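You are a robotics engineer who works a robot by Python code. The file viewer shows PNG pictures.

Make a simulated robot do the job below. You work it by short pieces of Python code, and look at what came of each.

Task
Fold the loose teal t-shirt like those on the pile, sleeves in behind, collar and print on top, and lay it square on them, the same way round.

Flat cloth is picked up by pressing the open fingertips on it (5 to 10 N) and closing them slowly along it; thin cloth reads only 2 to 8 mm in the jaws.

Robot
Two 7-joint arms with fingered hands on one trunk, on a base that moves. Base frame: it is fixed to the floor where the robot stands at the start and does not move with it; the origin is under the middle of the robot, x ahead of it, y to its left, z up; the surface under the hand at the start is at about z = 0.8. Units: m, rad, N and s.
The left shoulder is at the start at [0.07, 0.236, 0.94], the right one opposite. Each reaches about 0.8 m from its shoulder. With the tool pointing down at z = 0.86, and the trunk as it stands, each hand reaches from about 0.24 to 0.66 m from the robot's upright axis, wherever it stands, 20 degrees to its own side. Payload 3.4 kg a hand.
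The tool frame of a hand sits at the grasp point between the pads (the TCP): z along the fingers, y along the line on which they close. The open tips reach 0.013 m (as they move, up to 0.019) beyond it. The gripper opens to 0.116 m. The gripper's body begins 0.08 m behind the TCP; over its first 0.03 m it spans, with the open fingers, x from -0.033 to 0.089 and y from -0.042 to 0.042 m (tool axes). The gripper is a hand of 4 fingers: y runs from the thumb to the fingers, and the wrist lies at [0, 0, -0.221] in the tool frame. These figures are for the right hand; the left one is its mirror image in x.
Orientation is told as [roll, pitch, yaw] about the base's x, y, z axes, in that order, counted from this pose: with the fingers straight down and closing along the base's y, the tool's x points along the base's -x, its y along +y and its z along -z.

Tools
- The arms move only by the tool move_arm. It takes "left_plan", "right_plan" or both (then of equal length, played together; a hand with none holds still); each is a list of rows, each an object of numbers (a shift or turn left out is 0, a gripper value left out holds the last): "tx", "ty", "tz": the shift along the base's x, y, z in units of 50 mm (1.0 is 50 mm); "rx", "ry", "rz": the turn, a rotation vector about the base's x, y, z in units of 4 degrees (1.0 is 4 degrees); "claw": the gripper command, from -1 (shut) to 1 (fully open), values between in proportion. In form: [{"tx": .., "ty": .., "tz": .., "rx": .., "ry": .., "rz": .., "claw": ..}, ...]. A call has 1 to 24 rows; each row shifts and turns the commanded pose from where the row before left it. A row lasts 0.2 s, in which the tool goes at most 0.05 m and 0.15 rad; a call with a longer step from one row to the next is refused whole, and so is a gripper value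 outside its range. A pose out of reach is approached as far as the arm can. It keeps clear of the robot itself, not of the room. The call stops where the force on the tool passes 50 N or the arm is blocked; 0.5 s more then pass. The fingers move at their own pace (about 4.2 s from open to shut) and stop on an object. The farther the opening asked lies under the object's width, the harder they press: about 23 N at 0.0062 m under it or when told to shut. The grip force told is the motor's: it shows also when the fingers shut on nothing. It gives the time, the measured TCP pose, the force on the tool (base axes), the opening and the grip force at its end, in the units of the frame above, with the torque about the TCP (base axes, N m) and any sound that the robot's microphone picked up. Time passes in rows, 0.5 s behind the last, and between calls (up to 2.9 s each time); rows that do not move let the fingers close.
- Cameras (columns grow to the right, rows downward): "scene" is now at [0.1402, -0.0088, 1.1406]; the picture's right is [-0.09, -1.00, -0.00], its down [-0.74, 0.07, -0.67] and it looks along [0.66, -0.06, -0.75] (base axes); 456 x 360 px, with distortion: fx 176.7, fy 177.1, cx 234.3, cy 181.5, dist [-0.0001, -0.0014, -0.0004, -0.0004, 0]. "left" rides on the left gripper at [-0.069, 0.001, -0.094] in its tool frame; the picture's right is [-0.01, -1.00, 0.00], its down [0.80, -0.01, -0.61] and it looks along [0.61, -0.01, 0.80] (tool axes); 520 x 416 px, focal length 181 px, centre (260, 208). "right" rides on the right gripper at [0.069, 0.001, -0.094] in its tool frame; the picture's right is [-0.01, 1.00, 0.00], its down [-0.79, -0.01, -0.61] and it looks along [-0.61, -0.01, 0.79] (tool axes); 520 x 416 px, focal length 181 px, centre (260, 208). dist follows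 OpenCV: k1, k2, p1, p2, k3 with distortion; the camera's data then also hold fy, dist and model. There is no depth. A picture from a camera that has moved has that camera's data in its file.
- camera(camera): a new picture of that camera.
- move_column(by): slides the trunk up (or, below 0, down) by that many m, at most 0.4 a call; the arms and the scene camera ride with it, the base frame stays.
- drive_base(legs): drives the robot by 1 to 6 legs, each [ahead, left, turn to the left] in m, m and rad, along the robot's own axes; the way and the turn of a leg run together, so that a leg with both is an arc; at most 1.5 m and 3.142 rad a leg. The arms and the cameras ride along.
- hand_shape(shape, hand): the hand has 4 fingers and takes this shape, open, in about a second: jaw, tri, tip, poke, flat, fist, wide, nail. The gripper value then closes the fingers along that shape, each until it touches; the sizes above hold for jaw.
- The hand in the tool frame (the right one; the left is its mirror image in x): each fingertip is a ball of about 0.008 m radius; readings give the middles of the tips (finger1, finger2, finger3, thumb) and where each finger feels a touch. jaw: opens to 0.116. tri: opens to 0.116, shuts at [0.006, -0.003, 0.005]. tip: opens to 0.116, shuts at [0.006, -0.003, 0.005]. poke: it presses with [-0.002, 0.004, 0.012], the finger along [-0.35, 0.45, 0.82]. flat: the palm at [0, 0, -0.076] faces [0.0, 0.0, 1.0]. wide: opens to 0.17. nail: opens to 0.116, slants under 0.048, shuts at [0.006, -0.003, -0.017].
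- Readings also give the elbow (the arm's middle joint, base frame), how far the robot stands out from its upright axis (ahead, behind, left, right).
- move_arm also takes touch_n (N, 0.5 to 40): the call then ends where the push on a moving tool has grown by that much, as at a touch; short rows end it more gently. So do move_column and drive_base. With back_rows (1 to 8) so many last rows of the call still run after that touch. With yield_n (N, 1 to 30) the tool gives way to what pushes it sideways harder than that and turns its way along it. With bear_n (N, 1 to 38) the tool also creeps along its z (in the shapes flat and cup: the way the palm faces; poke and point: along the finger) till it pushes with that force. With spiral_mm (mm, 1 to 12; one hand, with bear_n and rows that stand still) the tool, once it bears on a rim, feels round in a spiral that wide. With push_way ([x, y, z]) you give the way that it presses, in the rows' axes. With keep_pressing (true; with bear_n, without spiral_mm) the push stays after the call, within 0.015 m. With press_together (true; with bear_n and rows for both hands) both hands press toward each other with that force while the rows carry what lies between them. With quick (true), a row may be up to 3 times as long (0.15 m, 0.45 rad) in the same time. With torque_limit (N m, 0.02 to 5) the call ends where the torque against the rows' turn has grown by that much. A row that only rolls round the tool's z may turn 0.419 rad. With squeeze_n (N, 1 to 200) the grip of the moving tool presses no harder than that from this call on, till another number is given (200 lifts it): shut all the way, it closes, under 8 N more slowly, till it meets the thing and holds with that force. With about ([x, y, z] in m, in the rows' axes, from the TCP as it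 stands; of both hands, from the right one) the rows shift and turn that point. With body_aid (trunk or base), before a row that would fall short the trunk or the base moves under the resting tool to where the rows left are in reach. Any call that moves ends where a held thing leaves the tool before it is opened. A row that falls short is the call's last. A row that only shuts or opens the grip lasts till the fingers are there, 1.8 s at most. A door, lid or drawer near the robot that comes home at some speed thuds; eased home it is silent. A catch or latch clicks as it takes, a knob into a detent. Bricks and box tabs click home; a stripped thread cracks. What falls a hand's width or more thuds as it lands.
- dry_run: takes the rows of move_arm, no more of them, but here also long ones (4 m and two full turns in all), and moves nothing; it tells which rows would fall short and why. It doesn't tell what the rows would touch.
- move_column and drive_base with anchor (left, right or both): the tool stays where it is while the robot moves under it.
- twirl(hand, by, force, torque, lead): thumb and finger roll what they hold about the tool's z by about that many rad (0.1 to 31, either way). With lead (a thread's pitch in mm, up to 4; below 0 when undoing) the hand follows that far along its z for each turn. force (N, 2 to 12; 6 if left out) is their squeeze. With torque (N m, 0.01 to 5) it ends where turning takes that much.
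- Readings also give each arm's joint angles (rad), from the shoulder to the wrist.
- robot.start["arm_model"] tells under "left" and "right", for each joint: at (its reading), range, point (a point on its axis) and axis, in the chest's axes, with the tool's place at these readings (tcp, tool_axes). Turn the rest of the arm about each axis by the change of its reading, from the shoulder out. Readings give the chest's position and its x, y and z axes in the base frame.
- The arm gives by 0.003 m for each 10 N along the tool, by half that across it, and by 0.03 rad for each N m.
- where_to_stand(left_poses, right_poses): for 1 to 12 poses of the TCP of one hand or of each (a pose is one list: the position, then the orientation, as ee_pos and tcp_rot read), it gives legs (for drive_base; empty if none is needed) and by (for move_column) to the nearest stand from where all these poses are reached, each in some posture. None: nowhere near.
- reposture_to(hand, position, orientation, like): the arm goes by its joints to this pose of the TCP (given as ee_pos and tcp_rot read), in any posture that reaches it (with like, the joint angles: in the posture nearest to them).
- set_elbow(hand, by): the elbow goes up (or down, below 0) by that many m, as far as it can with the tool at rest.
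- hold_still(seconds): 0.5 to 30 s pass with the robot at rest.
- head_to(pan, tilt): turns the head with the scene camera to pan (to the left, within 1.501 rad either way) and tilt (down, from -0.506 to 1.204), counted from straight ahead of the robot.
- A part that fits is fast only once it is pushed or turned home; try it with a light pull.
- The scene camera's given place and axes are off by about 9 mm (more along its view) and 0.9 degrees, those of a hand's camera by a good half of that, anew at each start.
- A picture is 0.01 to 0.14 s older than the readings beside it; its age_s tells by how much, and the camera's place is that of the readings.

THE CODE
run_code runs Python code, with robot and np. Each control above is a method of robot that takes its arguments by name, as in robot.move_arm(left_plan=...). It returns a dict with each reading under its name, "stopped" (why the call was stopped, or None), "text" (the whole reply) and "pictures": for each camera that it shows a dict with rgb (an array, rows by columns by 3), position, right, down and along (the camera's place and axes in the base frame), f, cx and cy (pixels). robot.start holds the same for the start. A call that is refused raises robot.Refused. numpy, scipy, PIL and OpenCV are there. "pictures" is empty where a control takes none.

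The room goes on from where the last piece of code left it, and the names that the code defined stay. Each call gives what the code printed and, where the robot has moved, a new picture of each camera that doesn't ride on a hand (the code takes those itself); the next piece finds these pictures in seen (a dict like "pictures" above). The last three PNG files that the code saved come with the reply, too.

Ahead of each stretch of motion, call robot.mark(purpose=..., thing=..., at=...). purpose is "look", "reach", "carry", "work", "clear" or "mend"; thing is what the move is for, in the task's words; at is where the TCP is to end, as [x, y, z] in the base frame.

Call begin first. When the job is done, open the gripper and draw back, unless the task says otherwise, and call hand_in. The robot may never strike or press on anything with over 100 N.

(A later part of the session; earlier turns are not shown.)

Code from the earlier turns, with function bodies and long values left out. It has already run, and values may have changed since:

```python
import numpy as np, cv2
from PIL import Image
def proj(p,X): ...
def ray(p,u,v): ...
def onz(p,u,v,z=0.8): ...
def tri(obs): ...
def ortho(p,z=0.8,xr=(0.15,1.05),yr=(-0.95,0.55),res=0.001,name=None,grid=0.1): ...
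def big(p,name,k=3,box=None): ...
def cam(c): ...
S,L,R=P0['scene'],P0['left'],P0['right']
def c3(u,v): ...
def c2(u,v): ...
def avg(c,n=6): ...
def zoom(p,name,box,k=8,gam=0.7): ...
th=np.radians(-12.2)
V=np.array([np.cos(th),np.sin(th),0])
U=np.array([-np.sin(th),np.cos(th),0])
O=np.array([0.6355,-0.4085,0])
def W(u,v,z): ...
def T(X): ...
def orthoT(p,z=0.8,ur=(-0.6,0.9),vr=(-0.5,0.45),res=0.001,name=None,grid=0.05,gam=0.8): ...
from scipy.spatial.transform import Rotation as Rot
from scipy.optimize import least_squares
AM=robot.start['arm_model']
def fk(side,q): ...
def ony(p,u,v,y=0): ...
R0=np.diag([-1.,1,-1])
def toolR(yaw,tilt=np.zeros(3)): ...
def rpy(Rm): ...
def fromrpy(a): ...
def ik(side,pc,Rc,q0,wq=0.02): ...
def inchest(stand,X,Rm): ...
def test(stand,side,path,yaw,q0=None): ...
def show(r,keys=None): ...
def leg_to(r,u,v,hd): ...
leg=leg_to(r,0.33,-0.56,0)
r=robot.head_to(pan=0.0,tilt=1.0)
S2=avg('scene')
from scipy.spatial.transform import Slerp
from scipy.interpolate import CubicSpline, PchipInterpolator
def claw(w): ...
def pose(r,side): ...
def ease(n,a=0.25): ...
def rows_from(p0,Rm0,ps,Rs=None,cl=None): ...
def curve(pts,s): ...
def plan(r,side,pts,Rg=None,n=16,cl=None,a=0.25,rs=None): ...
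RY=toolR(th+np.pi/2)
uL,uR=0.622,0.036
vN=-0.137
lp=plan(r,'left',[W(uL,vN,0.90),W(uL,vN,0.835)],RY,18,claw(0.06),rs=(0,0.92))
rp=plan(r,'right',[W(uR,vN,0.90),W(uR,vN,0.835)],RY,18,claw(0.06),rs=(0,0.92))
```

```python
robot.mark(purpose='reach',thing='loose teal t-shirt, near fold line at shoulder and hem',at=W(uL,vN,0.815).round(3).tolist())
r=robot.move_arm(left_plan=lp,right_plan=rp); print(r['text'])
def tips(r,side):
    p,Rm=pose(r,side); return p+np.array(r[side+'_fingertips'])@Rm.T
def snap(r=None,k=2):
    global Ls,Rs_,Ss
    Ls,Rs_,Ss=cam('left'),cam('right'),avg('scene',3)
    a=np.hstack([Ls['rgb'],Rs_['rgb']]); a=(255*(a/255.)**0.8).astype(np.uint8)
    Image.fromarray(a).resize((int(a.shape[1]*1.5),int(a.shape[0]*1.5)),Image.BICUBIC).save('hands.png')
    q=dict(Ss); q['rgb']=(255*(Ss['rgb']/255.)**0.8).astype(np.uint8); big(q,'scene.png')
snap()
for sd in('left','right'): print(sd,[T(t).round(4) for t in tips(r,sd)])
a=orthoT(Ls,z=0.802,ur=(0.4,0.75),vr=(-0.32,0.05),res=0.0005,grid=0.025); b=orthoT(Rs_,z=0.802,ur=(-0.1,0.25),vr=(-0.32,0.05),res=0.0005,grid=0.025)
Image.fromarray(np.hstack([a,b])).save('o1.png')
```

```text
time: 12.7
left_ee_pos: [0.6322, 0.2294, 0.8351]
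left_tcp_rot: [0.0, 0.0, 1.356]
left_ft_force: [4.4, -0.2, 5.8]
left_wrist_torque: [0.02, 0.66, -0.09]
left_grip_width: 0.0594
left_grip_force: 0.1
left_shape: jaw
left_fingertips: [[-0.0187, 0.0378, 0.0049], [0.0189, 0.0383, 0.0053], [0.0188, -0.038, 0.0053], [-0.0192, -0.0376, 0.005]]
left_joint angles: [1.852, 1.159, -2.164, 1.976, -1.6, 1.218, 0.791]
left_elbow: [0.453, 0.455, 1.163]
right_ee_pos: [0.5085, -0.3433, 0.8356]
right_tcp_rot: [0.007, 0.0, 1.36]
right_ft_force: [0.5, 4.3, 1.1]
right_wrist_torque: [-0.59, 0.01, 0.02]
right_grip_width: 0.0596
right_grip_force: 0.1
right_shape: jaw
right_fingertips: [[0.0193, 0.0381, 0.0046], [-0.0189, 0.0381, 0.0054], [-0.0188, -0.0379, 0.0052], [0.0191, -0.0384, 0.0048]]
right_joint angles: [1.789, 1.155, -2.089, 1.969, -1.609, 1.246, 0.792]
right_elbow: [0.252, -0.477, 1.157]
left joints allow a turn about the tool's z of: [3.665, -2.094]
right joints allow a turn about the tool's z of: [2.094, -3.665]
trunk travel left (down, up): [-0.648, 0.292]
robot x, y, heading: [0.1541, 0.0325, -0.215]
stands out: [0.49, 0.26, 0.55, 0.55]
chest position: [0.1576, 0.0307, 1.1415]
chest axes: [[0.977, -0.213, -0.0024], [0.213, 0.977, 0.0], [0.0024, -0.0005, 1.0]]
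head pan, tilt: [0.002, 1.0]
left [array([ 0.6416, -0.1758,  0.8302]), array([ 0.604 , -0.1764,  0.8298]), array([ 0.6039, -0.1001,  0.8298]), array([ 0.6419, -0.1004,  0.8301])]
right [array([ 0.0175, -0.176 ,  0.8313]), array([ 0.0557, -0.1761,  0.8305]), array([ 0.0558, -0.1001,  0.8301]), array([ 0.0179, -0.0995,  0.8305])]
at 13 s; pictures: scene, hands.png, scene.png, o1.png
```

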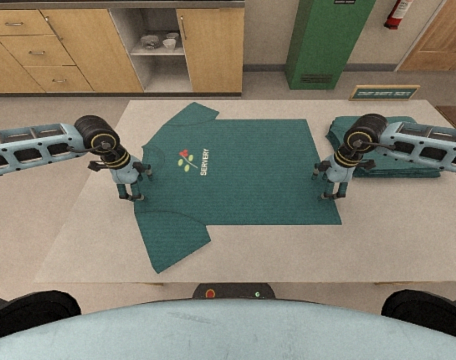

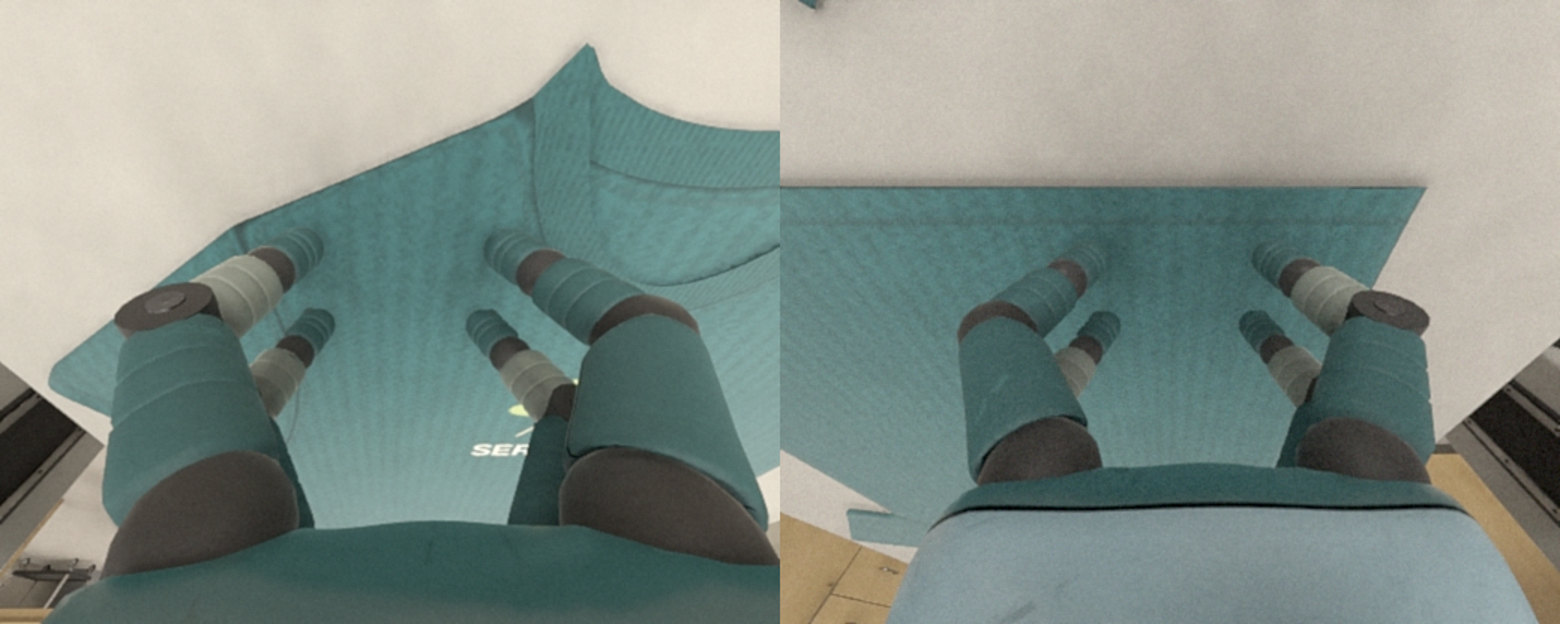

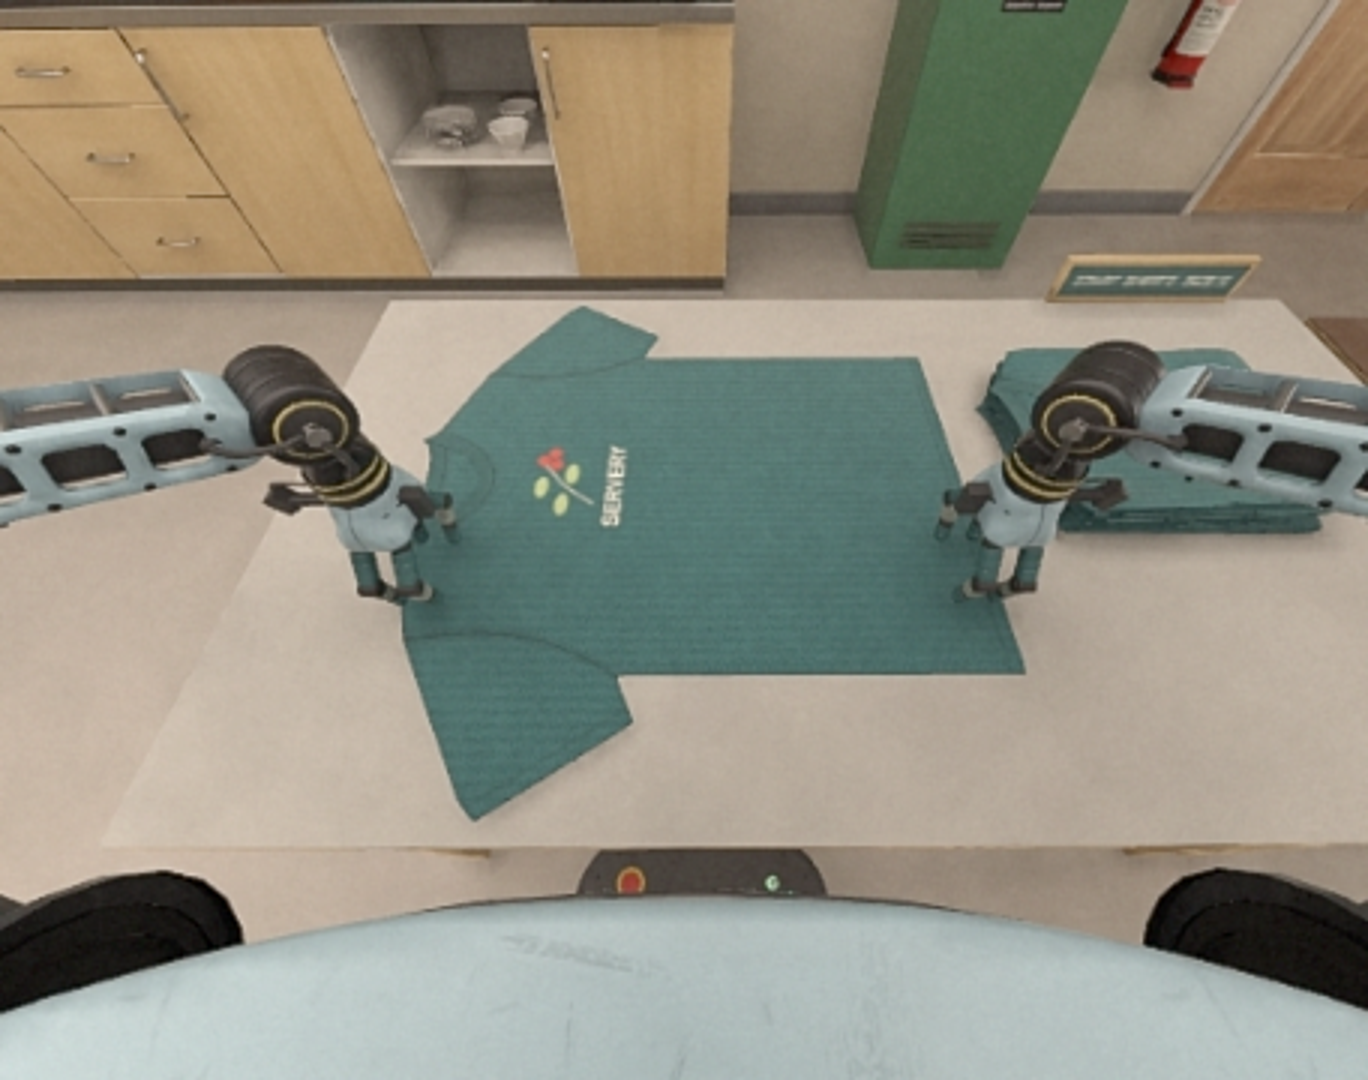

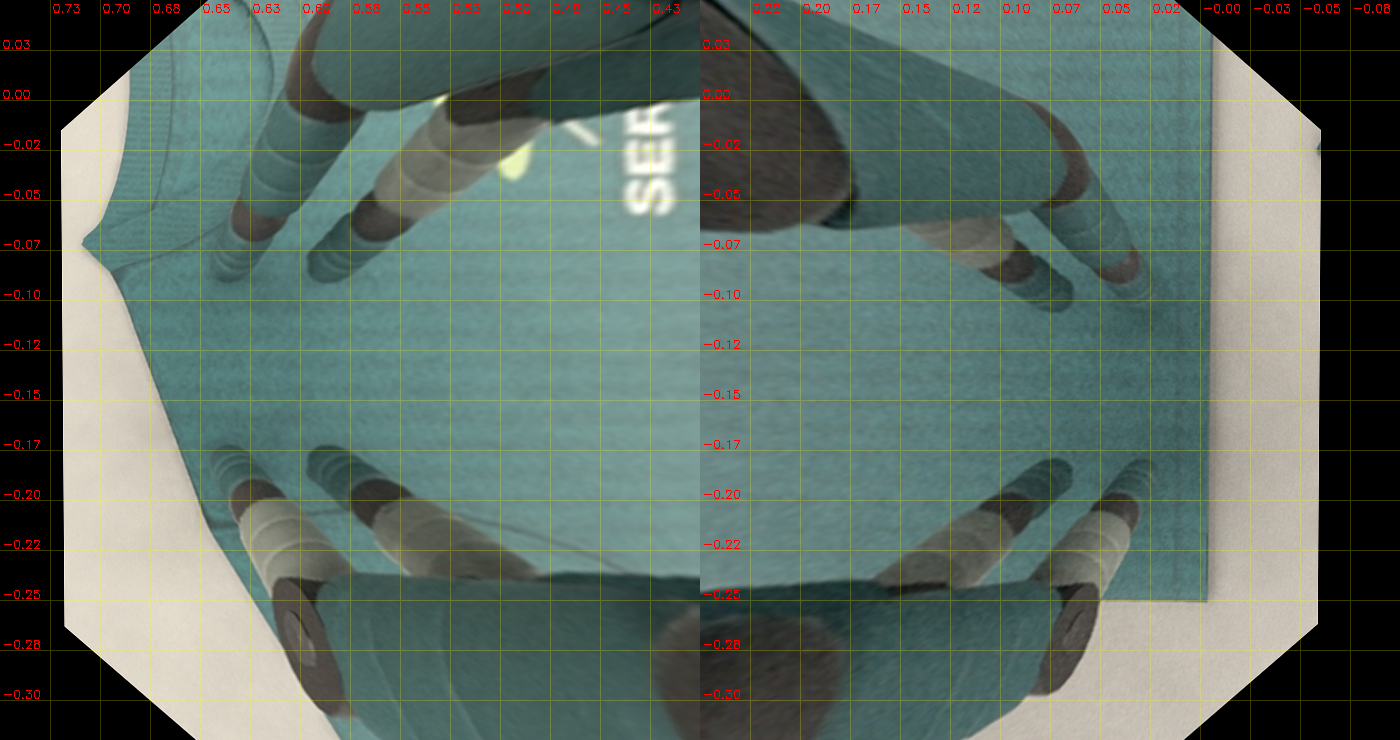

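```python
dz=[0.004,0.004,0.003,0.002]+[0.001]*14
rows=[dict(tz=-d/0.05) for d in dz]
r=robot.move_arm(left_plan=rows,right_plan=rows,touch_n=4); print(r['text'])
```

```text
time: 16.1
left_ee_pos: [0.6312, 0.2295, 0.8159]
left_tcp_rot: [0.0, 0.0, 1.356]
left_ft_force: [-0.2, 1.9, 2.0]
left_wrist_torque: [-0.24, -0.03, -0.02]
left_grip_width: 0.0596
left_grip_force: 0.0
left_shape: jaw
left_fingertips: [[-0.0187, 0.0378, 0.0049], [0.0189, 0.0383, 0.0053], [0.0188, -0.038, 0.0053], [-0.0192, -0.0376, 0.005]]
left_joint angles: [1.777, 1.152, -2.135, 1.96, -1.639, 1.19, 0.798]
left_elbow: [0.455, 0.453, 1.152]
right_ee_pos: [0.5077, -0.3433, 0.8158]
right_tcp_rot: [0.005, 0.0, 1.36]
right_ft_force: [0.3, -0.2, 0.2]
right_wrist_torque: [0.02, 0.01, 0.01]
right_grip_width: 0.0598
right_grip_force: 0.2
right_shape: jaw
right_fingertips: [[0.0193, 0.0381, 0.0046], [-0.0189, 0.0381, 0.0054], [-0.0188, -0.0379, 0.0052], [0.0191, -0.0384, 0.0048]]
right_joint angles: [1.745, 1.141, -2.098, 1.951, -1.639, 1.204, 0.798]
right_elbow: [0.256, -0.476, 1.149]
left joints allow a turn about the tool's z of: [3.665, -2.094]
right joints allow a turn about the tool's z of: [2.094, -3.665]
trunk travel left (down, up): [-0.647, 0.293]
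robot x, y, heading: [0.1541, 0.0325, -0.215]
stands out: [0.49, 0.26, 0.55, 0.55]
chest position: [0.1573, 0.0308, 1.1397]
chest axes: [[0.977, -0.213, -0.0022], [0.213, 0.977, 0.0], [0.0021, -0.0005, 1.0]]
head pan, tilt: [0.002, 1.0]
stopped in row 14 (left hand): the force on the tool changed by as much as was asked; the commanded pose now lies on the row's line, as far along as the tool got
at 16 s; pictures: scene
```

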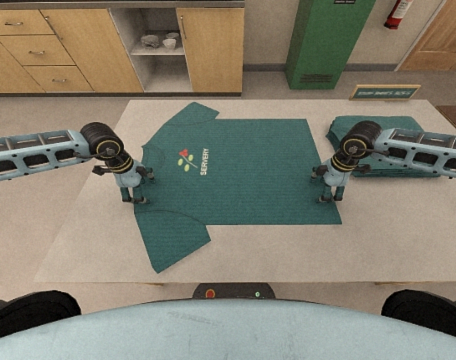

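```python
robot.mark(purpose='work',thing='loose teal t-shirt: pinch the near fold line',at=W(uL,vN,0.814).round(3).tolist())
def pinch_rows(w0,pre=6,n=14,post=3):
    return [dict(tz=0.0) for _ in range(pre)]+[dict(claw=claw(w0*(1-(i+1)/n))) for i in range(n)]+[dict(claw=-1.0) for _ in range(post)]
rows=pinch_rows(0.06)
r=robot.move_arm(left_plan=rows,right_plan=rows,bear_n=7); print(r['text'])
snap()
```

```text
time: 26.5
left_ee_pos: [0.6317, 0.229, 0.8139]
left_tcp_rot: [-0.002, 0.0, 1.356]
left_ft_force: [1.2, -1.3, 6.4]
left_mean force: [0.0, 0.23, 6.47]
left_wrist_torque: [-0.09, 0.02, -0.05]
left_grip_width: 0.0139
left_grip_force: 23.7
left_shape: jaw
left_fingertips: [[-0.0191, 0.0077, 0.0016], [0.019, 0.0091, 0.0021], [0.0192, -0.0106, 0.0019], [-0.0178, -0.0106, 0.0021]]
left_joint angles: [1.763, 1.148, -2.128, 1.953, -1.642, 1.187, 0.796]
left_elbow: [0.456, 0.452, 1.151]
right_ee_pos: [0.5083, -0.3432, 0.8132]
right_tcp_rot: [0.0, -0.002, 1.36]
right_ft_force: [0.5, -0.1, 6.8]
right_mean force: [0.16, -0.15, 6.58]
right_wrist_torque: [0.04, 0.0, 0.01]
right_grip_width: 0.0115
right_grip_force: 23.5
right_shape: jaw
right_fingertips: [[0.0192, 0.0069, 0.002], [-0.0192, 0.0082, 0.0032], [-0.019, -0.0079, 0.0017], [0.0177, -0.0091, 0.0014]]
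right_joint angles: [1.731, 1.14, -2.089, 1.946, -1.648, 1.197, 0.799]
right_elbow: [0.257, -0.476, 1.148]
left joints allow a turn about the tool's z of: [3.665, -2.094]
right joints allow a turn about the tool's z of: [2.094, -3.665]
trunk travel left (down, up): [-0.647, 0.293]
robot x, y, heading: [0.1541, 0.0325, -0.215]
stands out: [0.48, 0.26, 0.55, 0.55]
chest position: [0.1563, 0.0306, 1.1398]
chest axes: [[0.977, -0.2131, -0.0013], [0.2131, 0.977, 0.0003], [0.0012, -0.0006, 1.0]]
head pan, tilt: [0.002, 1.0]
at 27 s; pictures: scene, hands.png, scene.png
```

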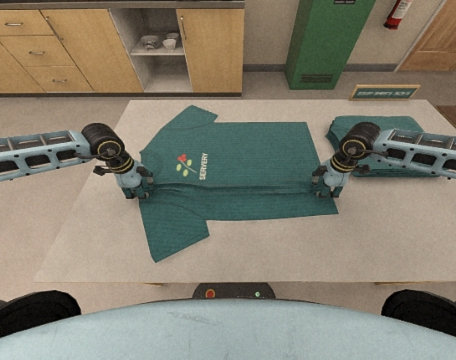

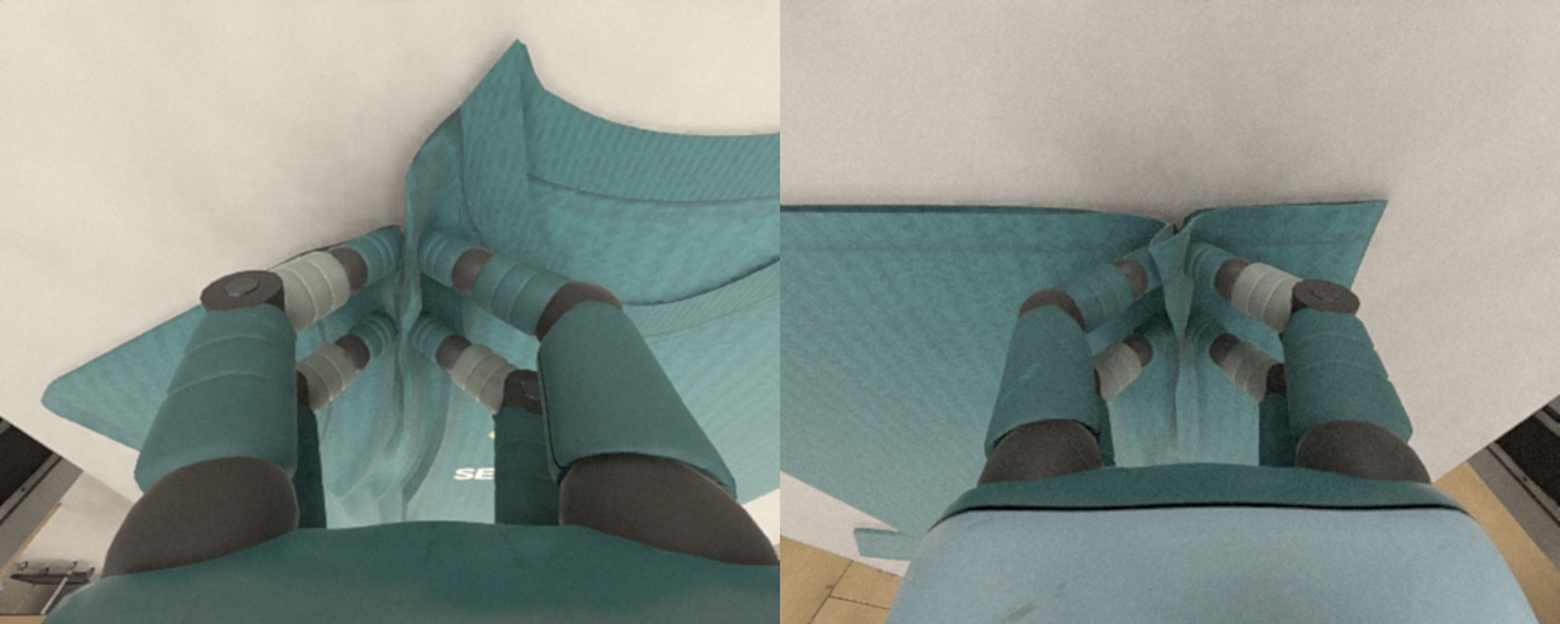

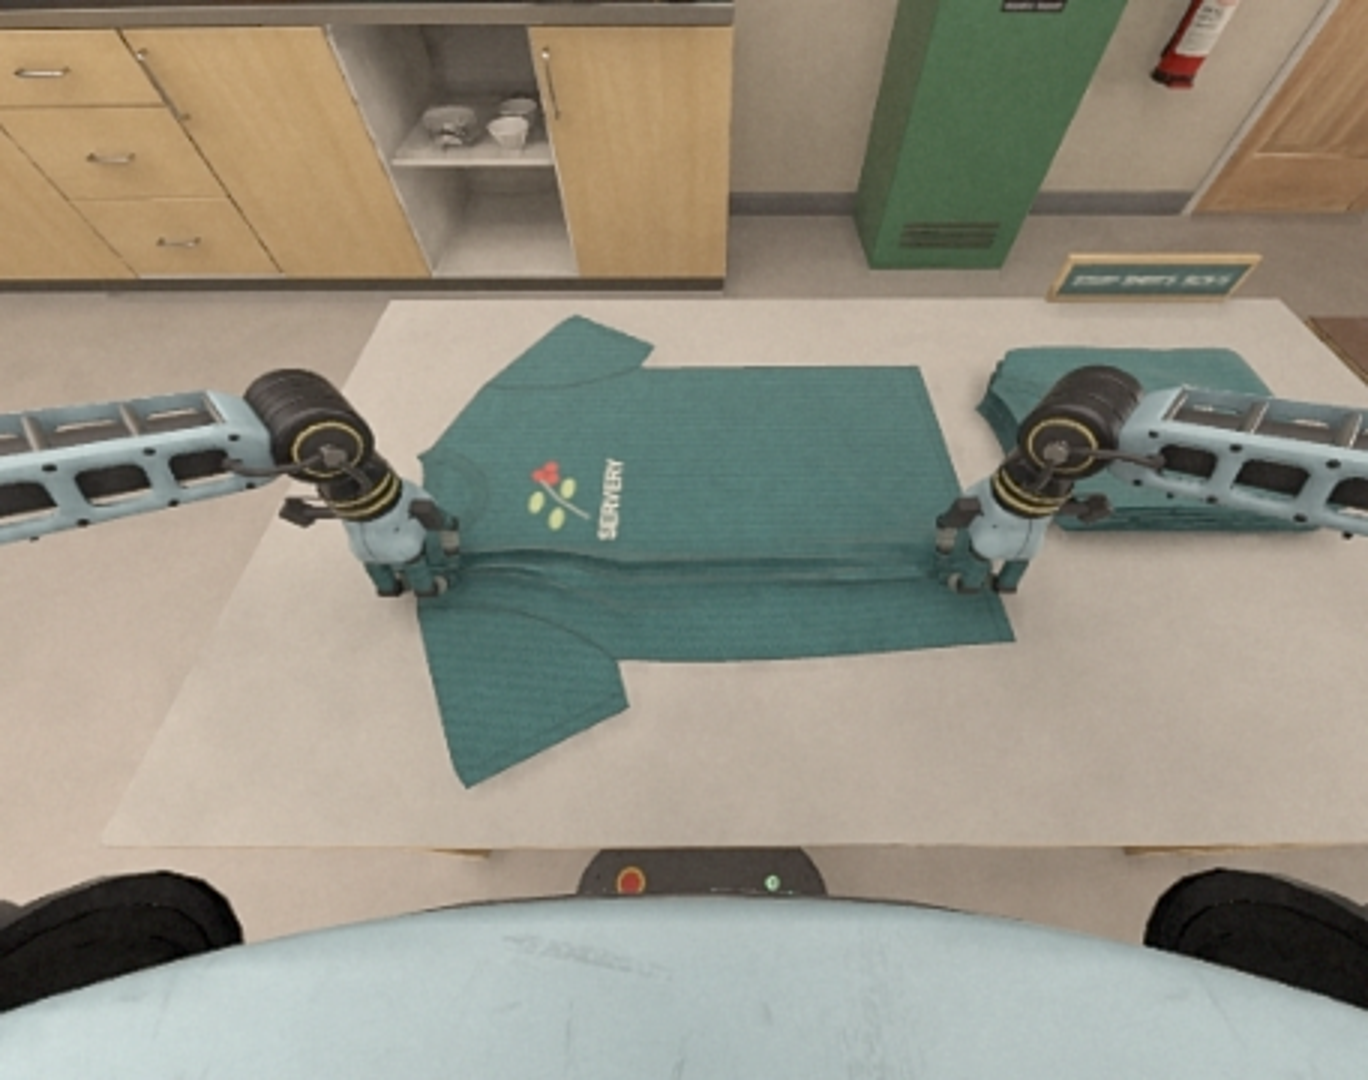

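```python
zoom(Rs_,'z0.png',(130,110,420,280),5)
def both(r,ptsL,ptsR,n,RgL=None,RgR=None,cl=None,a=0.25,dry=False,**kw):
    lp=plan(r,'left',ptsL,RgL,n,cl,a); rp=plan(r,'right',ptsR,RgR,n,cl,a)
    d=robot.dry_run(left_plan=lp,right_plan=rp)['text']
    if dry or not d.startswith('every row'):
        print(d); return r
    r=robot.move_arm(left_plan=lp,right_plan=rp,**kw); show(r); 
    if r['stopped']: print(r['text'])
    return r
robot.mark(purpose='work',thing='loose teal t-shirt: fold the near side and sleeve under',at=W(uL,0.02,1.08).round(3).tolist())
r=both(r,[W(uL+0.001,vN+0.005,0.845),W(uL+0.003,vN+0.07,0.95),W(uL+0.003,0.02,1.08)],[W(uR-0.001,vN+0.005,0.845),W(uR-0.003,vN+0.07,0.95),W(uR-0.003,0.02,1.08)],20)
snap()
```

```text
stopped None 
time 32.0 
left_ee_pos [0.7863, 0.1985, 1.076]   T=[0.6252 0.0191 1.076 ]
left_tcp_rot [-0.002, -0.005, 1.356] 
left_ft_force [-1.3, -0.6, -2.0] 
left_grip_width 0.0137 
left_grip_force 23.3 
right_ee_pos [0.6623, -0.3808, 1.077]   T=[0.0327 0.0203 1.077 ]
right_tcp_rot [0.004, -0.002, 1.361] 
right_ft_force [0.2, 0.7, -1.4] 
right_grip_width 0.0113 
right_grip_force 22.9 
robot x, y, heading [0.1541, 0.0325, -0.215] 
chest position [0.159, 0.0304, 1.1396]
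at 33 s; pictures: scene, z0.png, hands.png, scene.png
```

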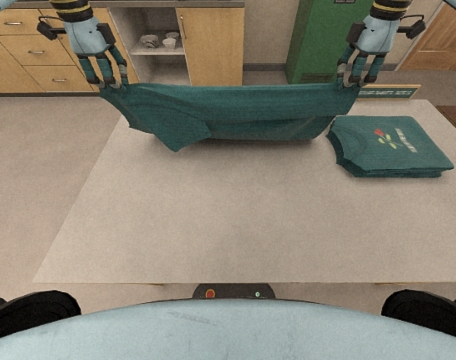

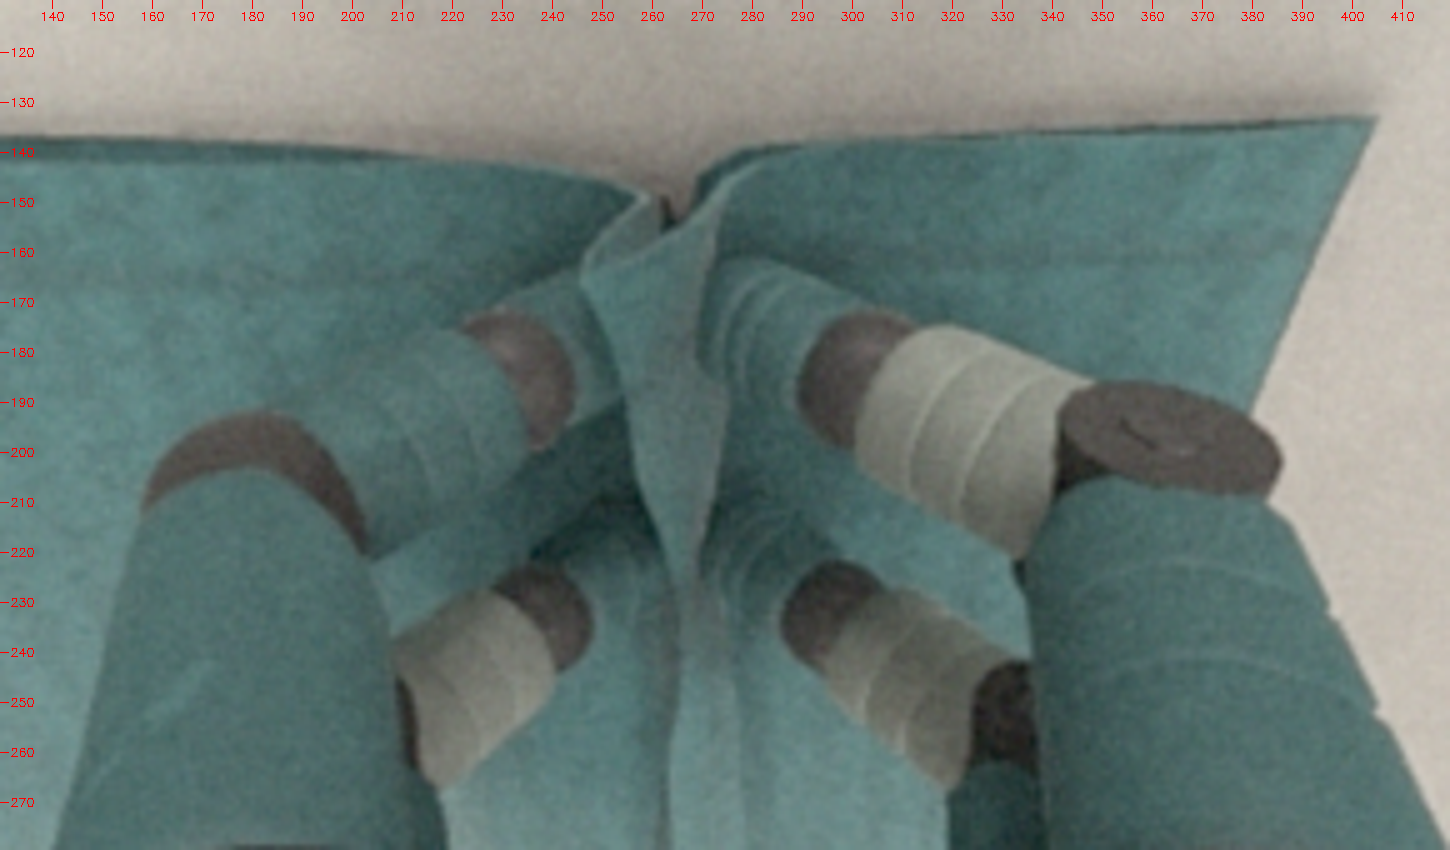

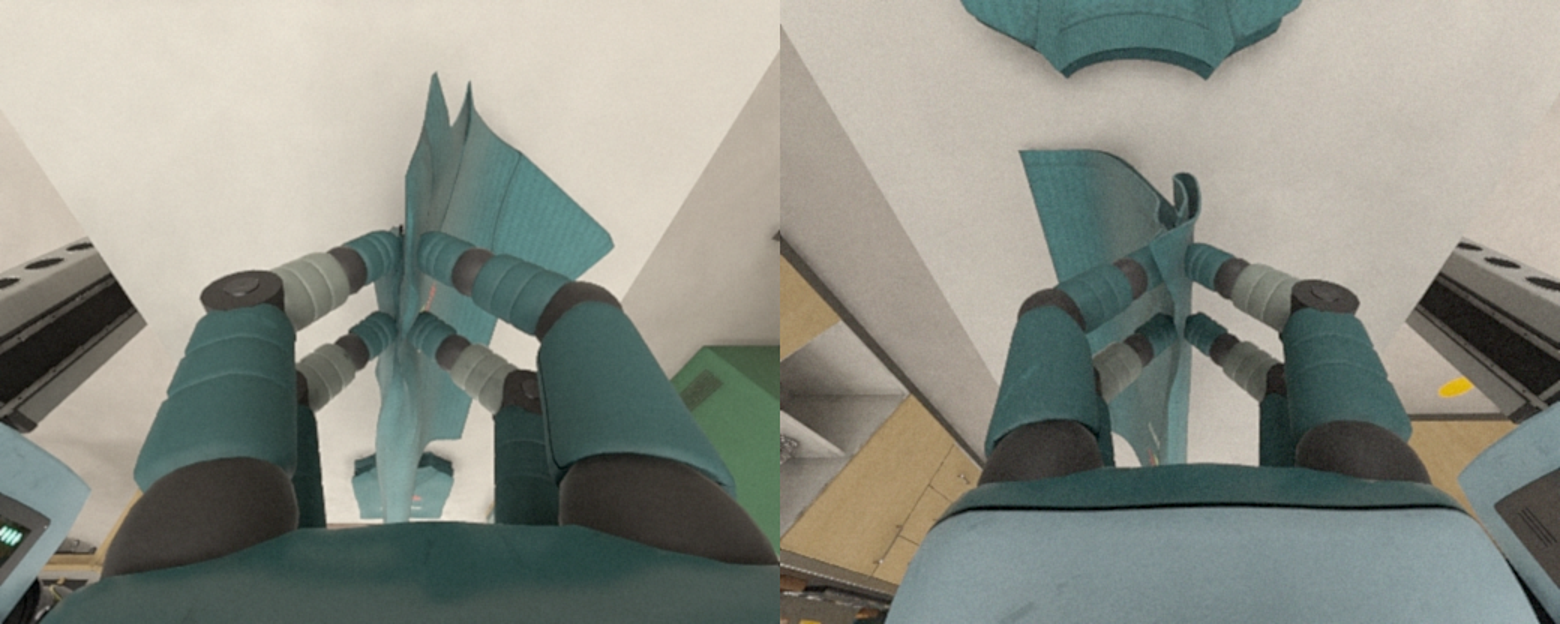

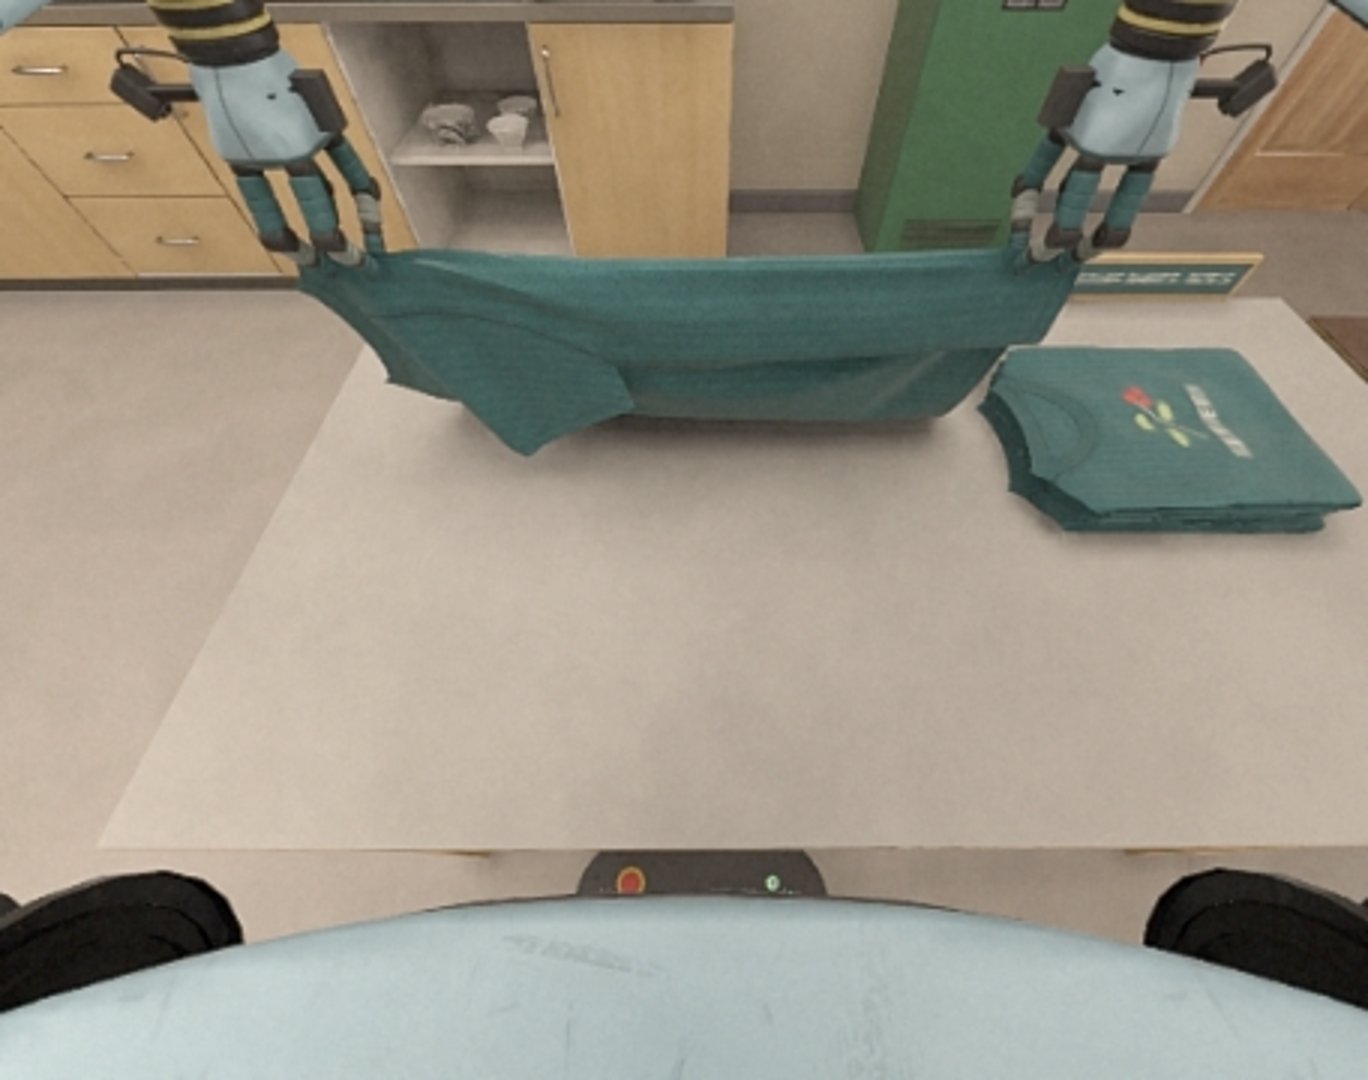

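```python
def onv(p,u,v,vv):
    d=ray(p,u,v); return p['position']+d*(vv-(p['position']-O)@V)/(d@V)
print('sleeve tip',T(onv(Ss,*c3(528,456),0.0)).round(3),T(onv(Ss,*c3(528,456),0.02)).round(3))
path=[(0.005,1.035),(-0.10,0.935),(-0.20,0.847),(-0.24,0.829)]
Rt=toolR(th+np.pi/2,-np.radians(15)*U)
robot.mark(purpose='work',thing='loose teal t-shirt: fold the near side and sleeve under',at=W(uL,-0.24,0.829).round(3).tolist())
r=both(r,[W(uL+0.003,v,z) for v,z in path],[W(uR-0.003,v,z) for v,z in path],24,Rt,Rt,a=0.2)
snap()
```

```text
sleeve tip [0.538 0.    0.849] [0.548 0.02  0.826]
left hand would fall short: row 23, 24 (row 23: joint 4 at its end (1 is at the shoulder); short by 0.008 m and 0.0 rad; the last pose is in reach with the trunk moved by 0.05 m; with body_aid the robot looks for a place from which the rows are in reach)
right hand would fall short: row 23, 24 (row 23: joint 4 at its end (1 is at the shoulder); short by 0.009 m and 0.0 rad; the last pose is in reach with the trunk moved by 0.05 m; with body_aid the robot looks for a place from which the rows are in reach)
left fingertips at the last pose, as now bent (base frame): [[0.53, 0.273, 0.826], [0.521, 0.236, 0.826], [0.539, 0.233, 0.831], [0.548, 0.268, 0.83]]
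right fingertips at the last pose, as now bent (base frame): [[0.397, -0.343, 0.825], [0.404, -0.305, 0.824], [0.419, -0.309, 0.829], [0.412, -0.345, 0.829]]
at 34 s; pictures: scene, hands.png, scene.png
```

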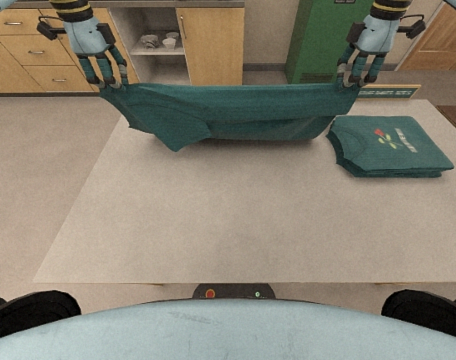

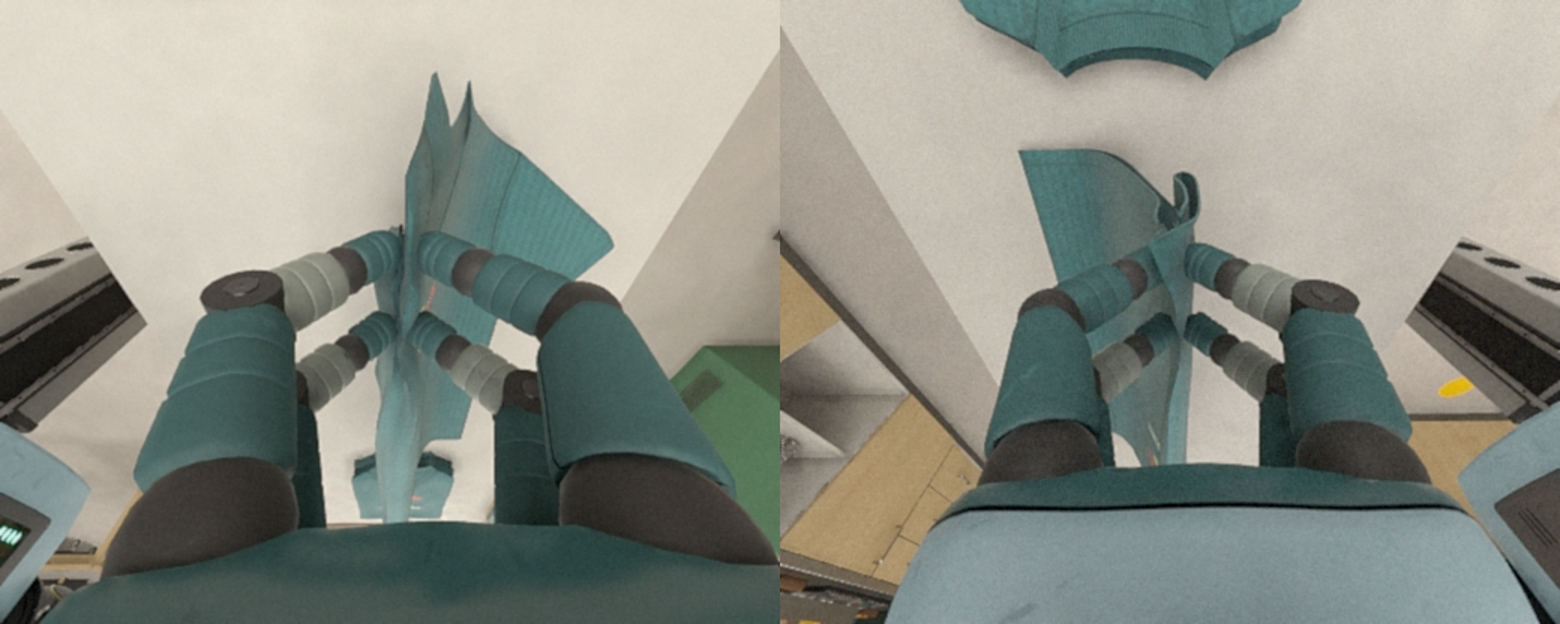

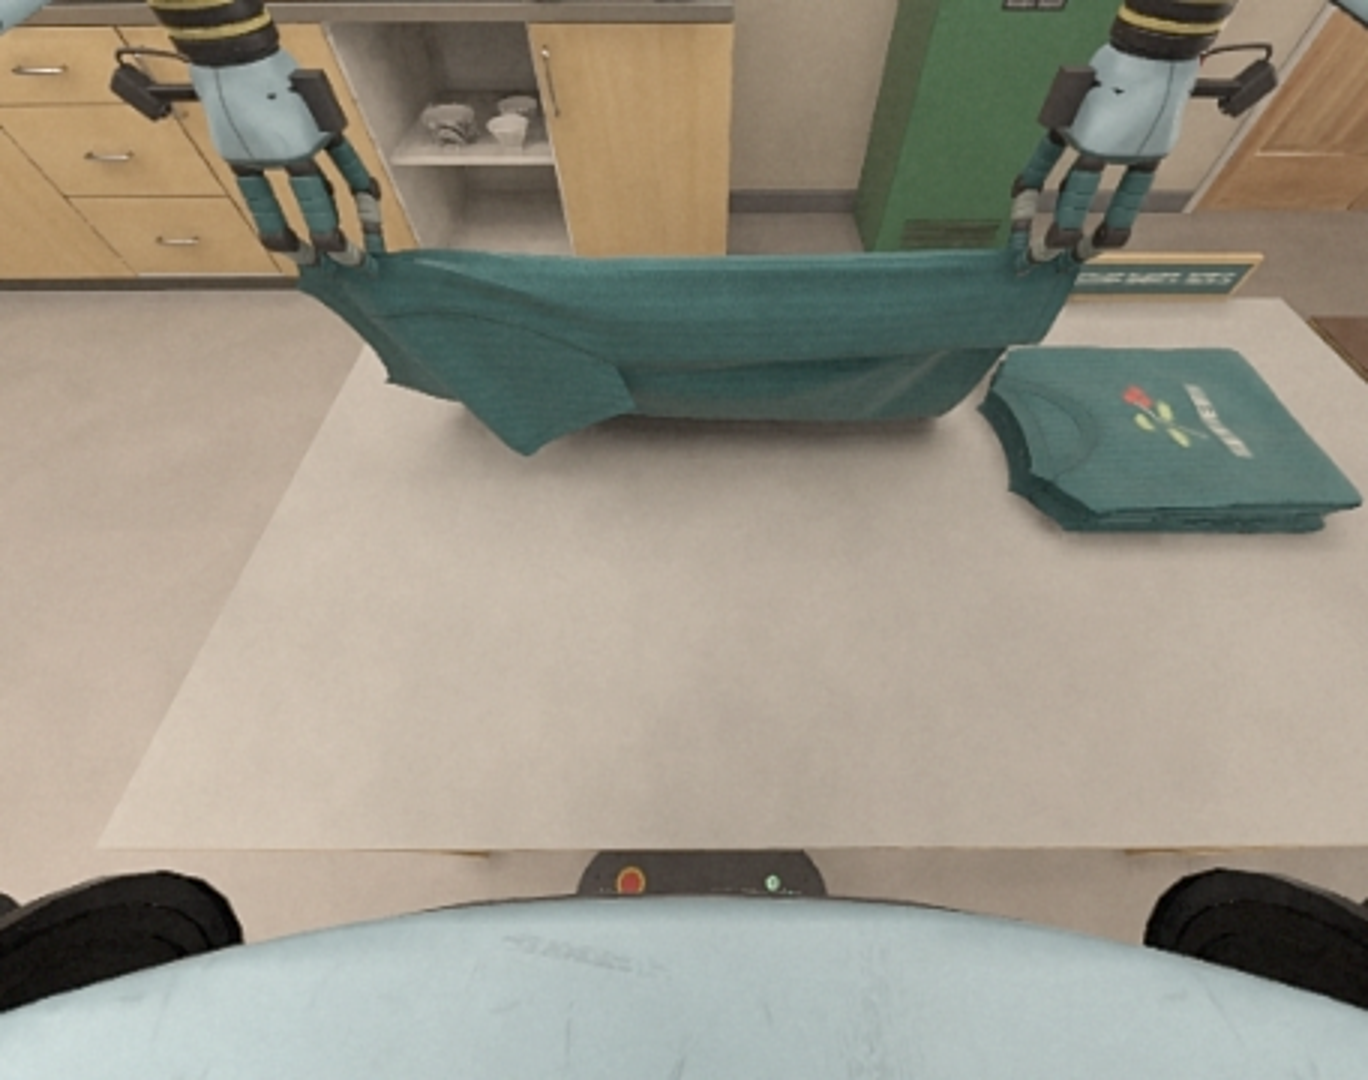

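```python
path=[(0.005,1.035),(-0.10,0.935),(-0.198,0.847),(-0.236,0.828)]
Rt=toolR(th+np.pi/2,-np.radians(9)*U)
r=both(r,[W(uL+0.003,v,z) for v,z in path],[W(uR-0.003,v,z) for v,z in path],24,Rt,Rt,a=0.2)
snap()
orthoT(Ss,z=0.805,name='o0.png',ur=(-0.15,0.85),vr=(-0.42,0.35))
```

```text
stopped None 
time 42.8 
left_ee_pos [0.5371, 0.2526, 0.8288]   T=[ 0.6254 -0.2359  0.8288]
left_tcp_rot [-0.154, 0.005, 1.358] 
left_ft_force [0.0, -0.2, 0.1] 
left_grip_width 0.0137 
left_grip_force 22.9 
right_ee_pos [0.4109, -0.3259, 0.8281]   T=[ 0.0333 -0.237   0.8281]
right_tcp_rot [-0.155, -0.002, 1.358] 
right_ft_force [0.6, 0.1, -0.6] 
right_grip_width 0.0113 
right_grip_force 23.1 
robot x, y, heading [0.1541, 0.0325, -0.215] 
chest position [0.1564, 0.031, 1.1397]
at 44 s; pictures: scene, hands.png, scene.png, o0.png
```

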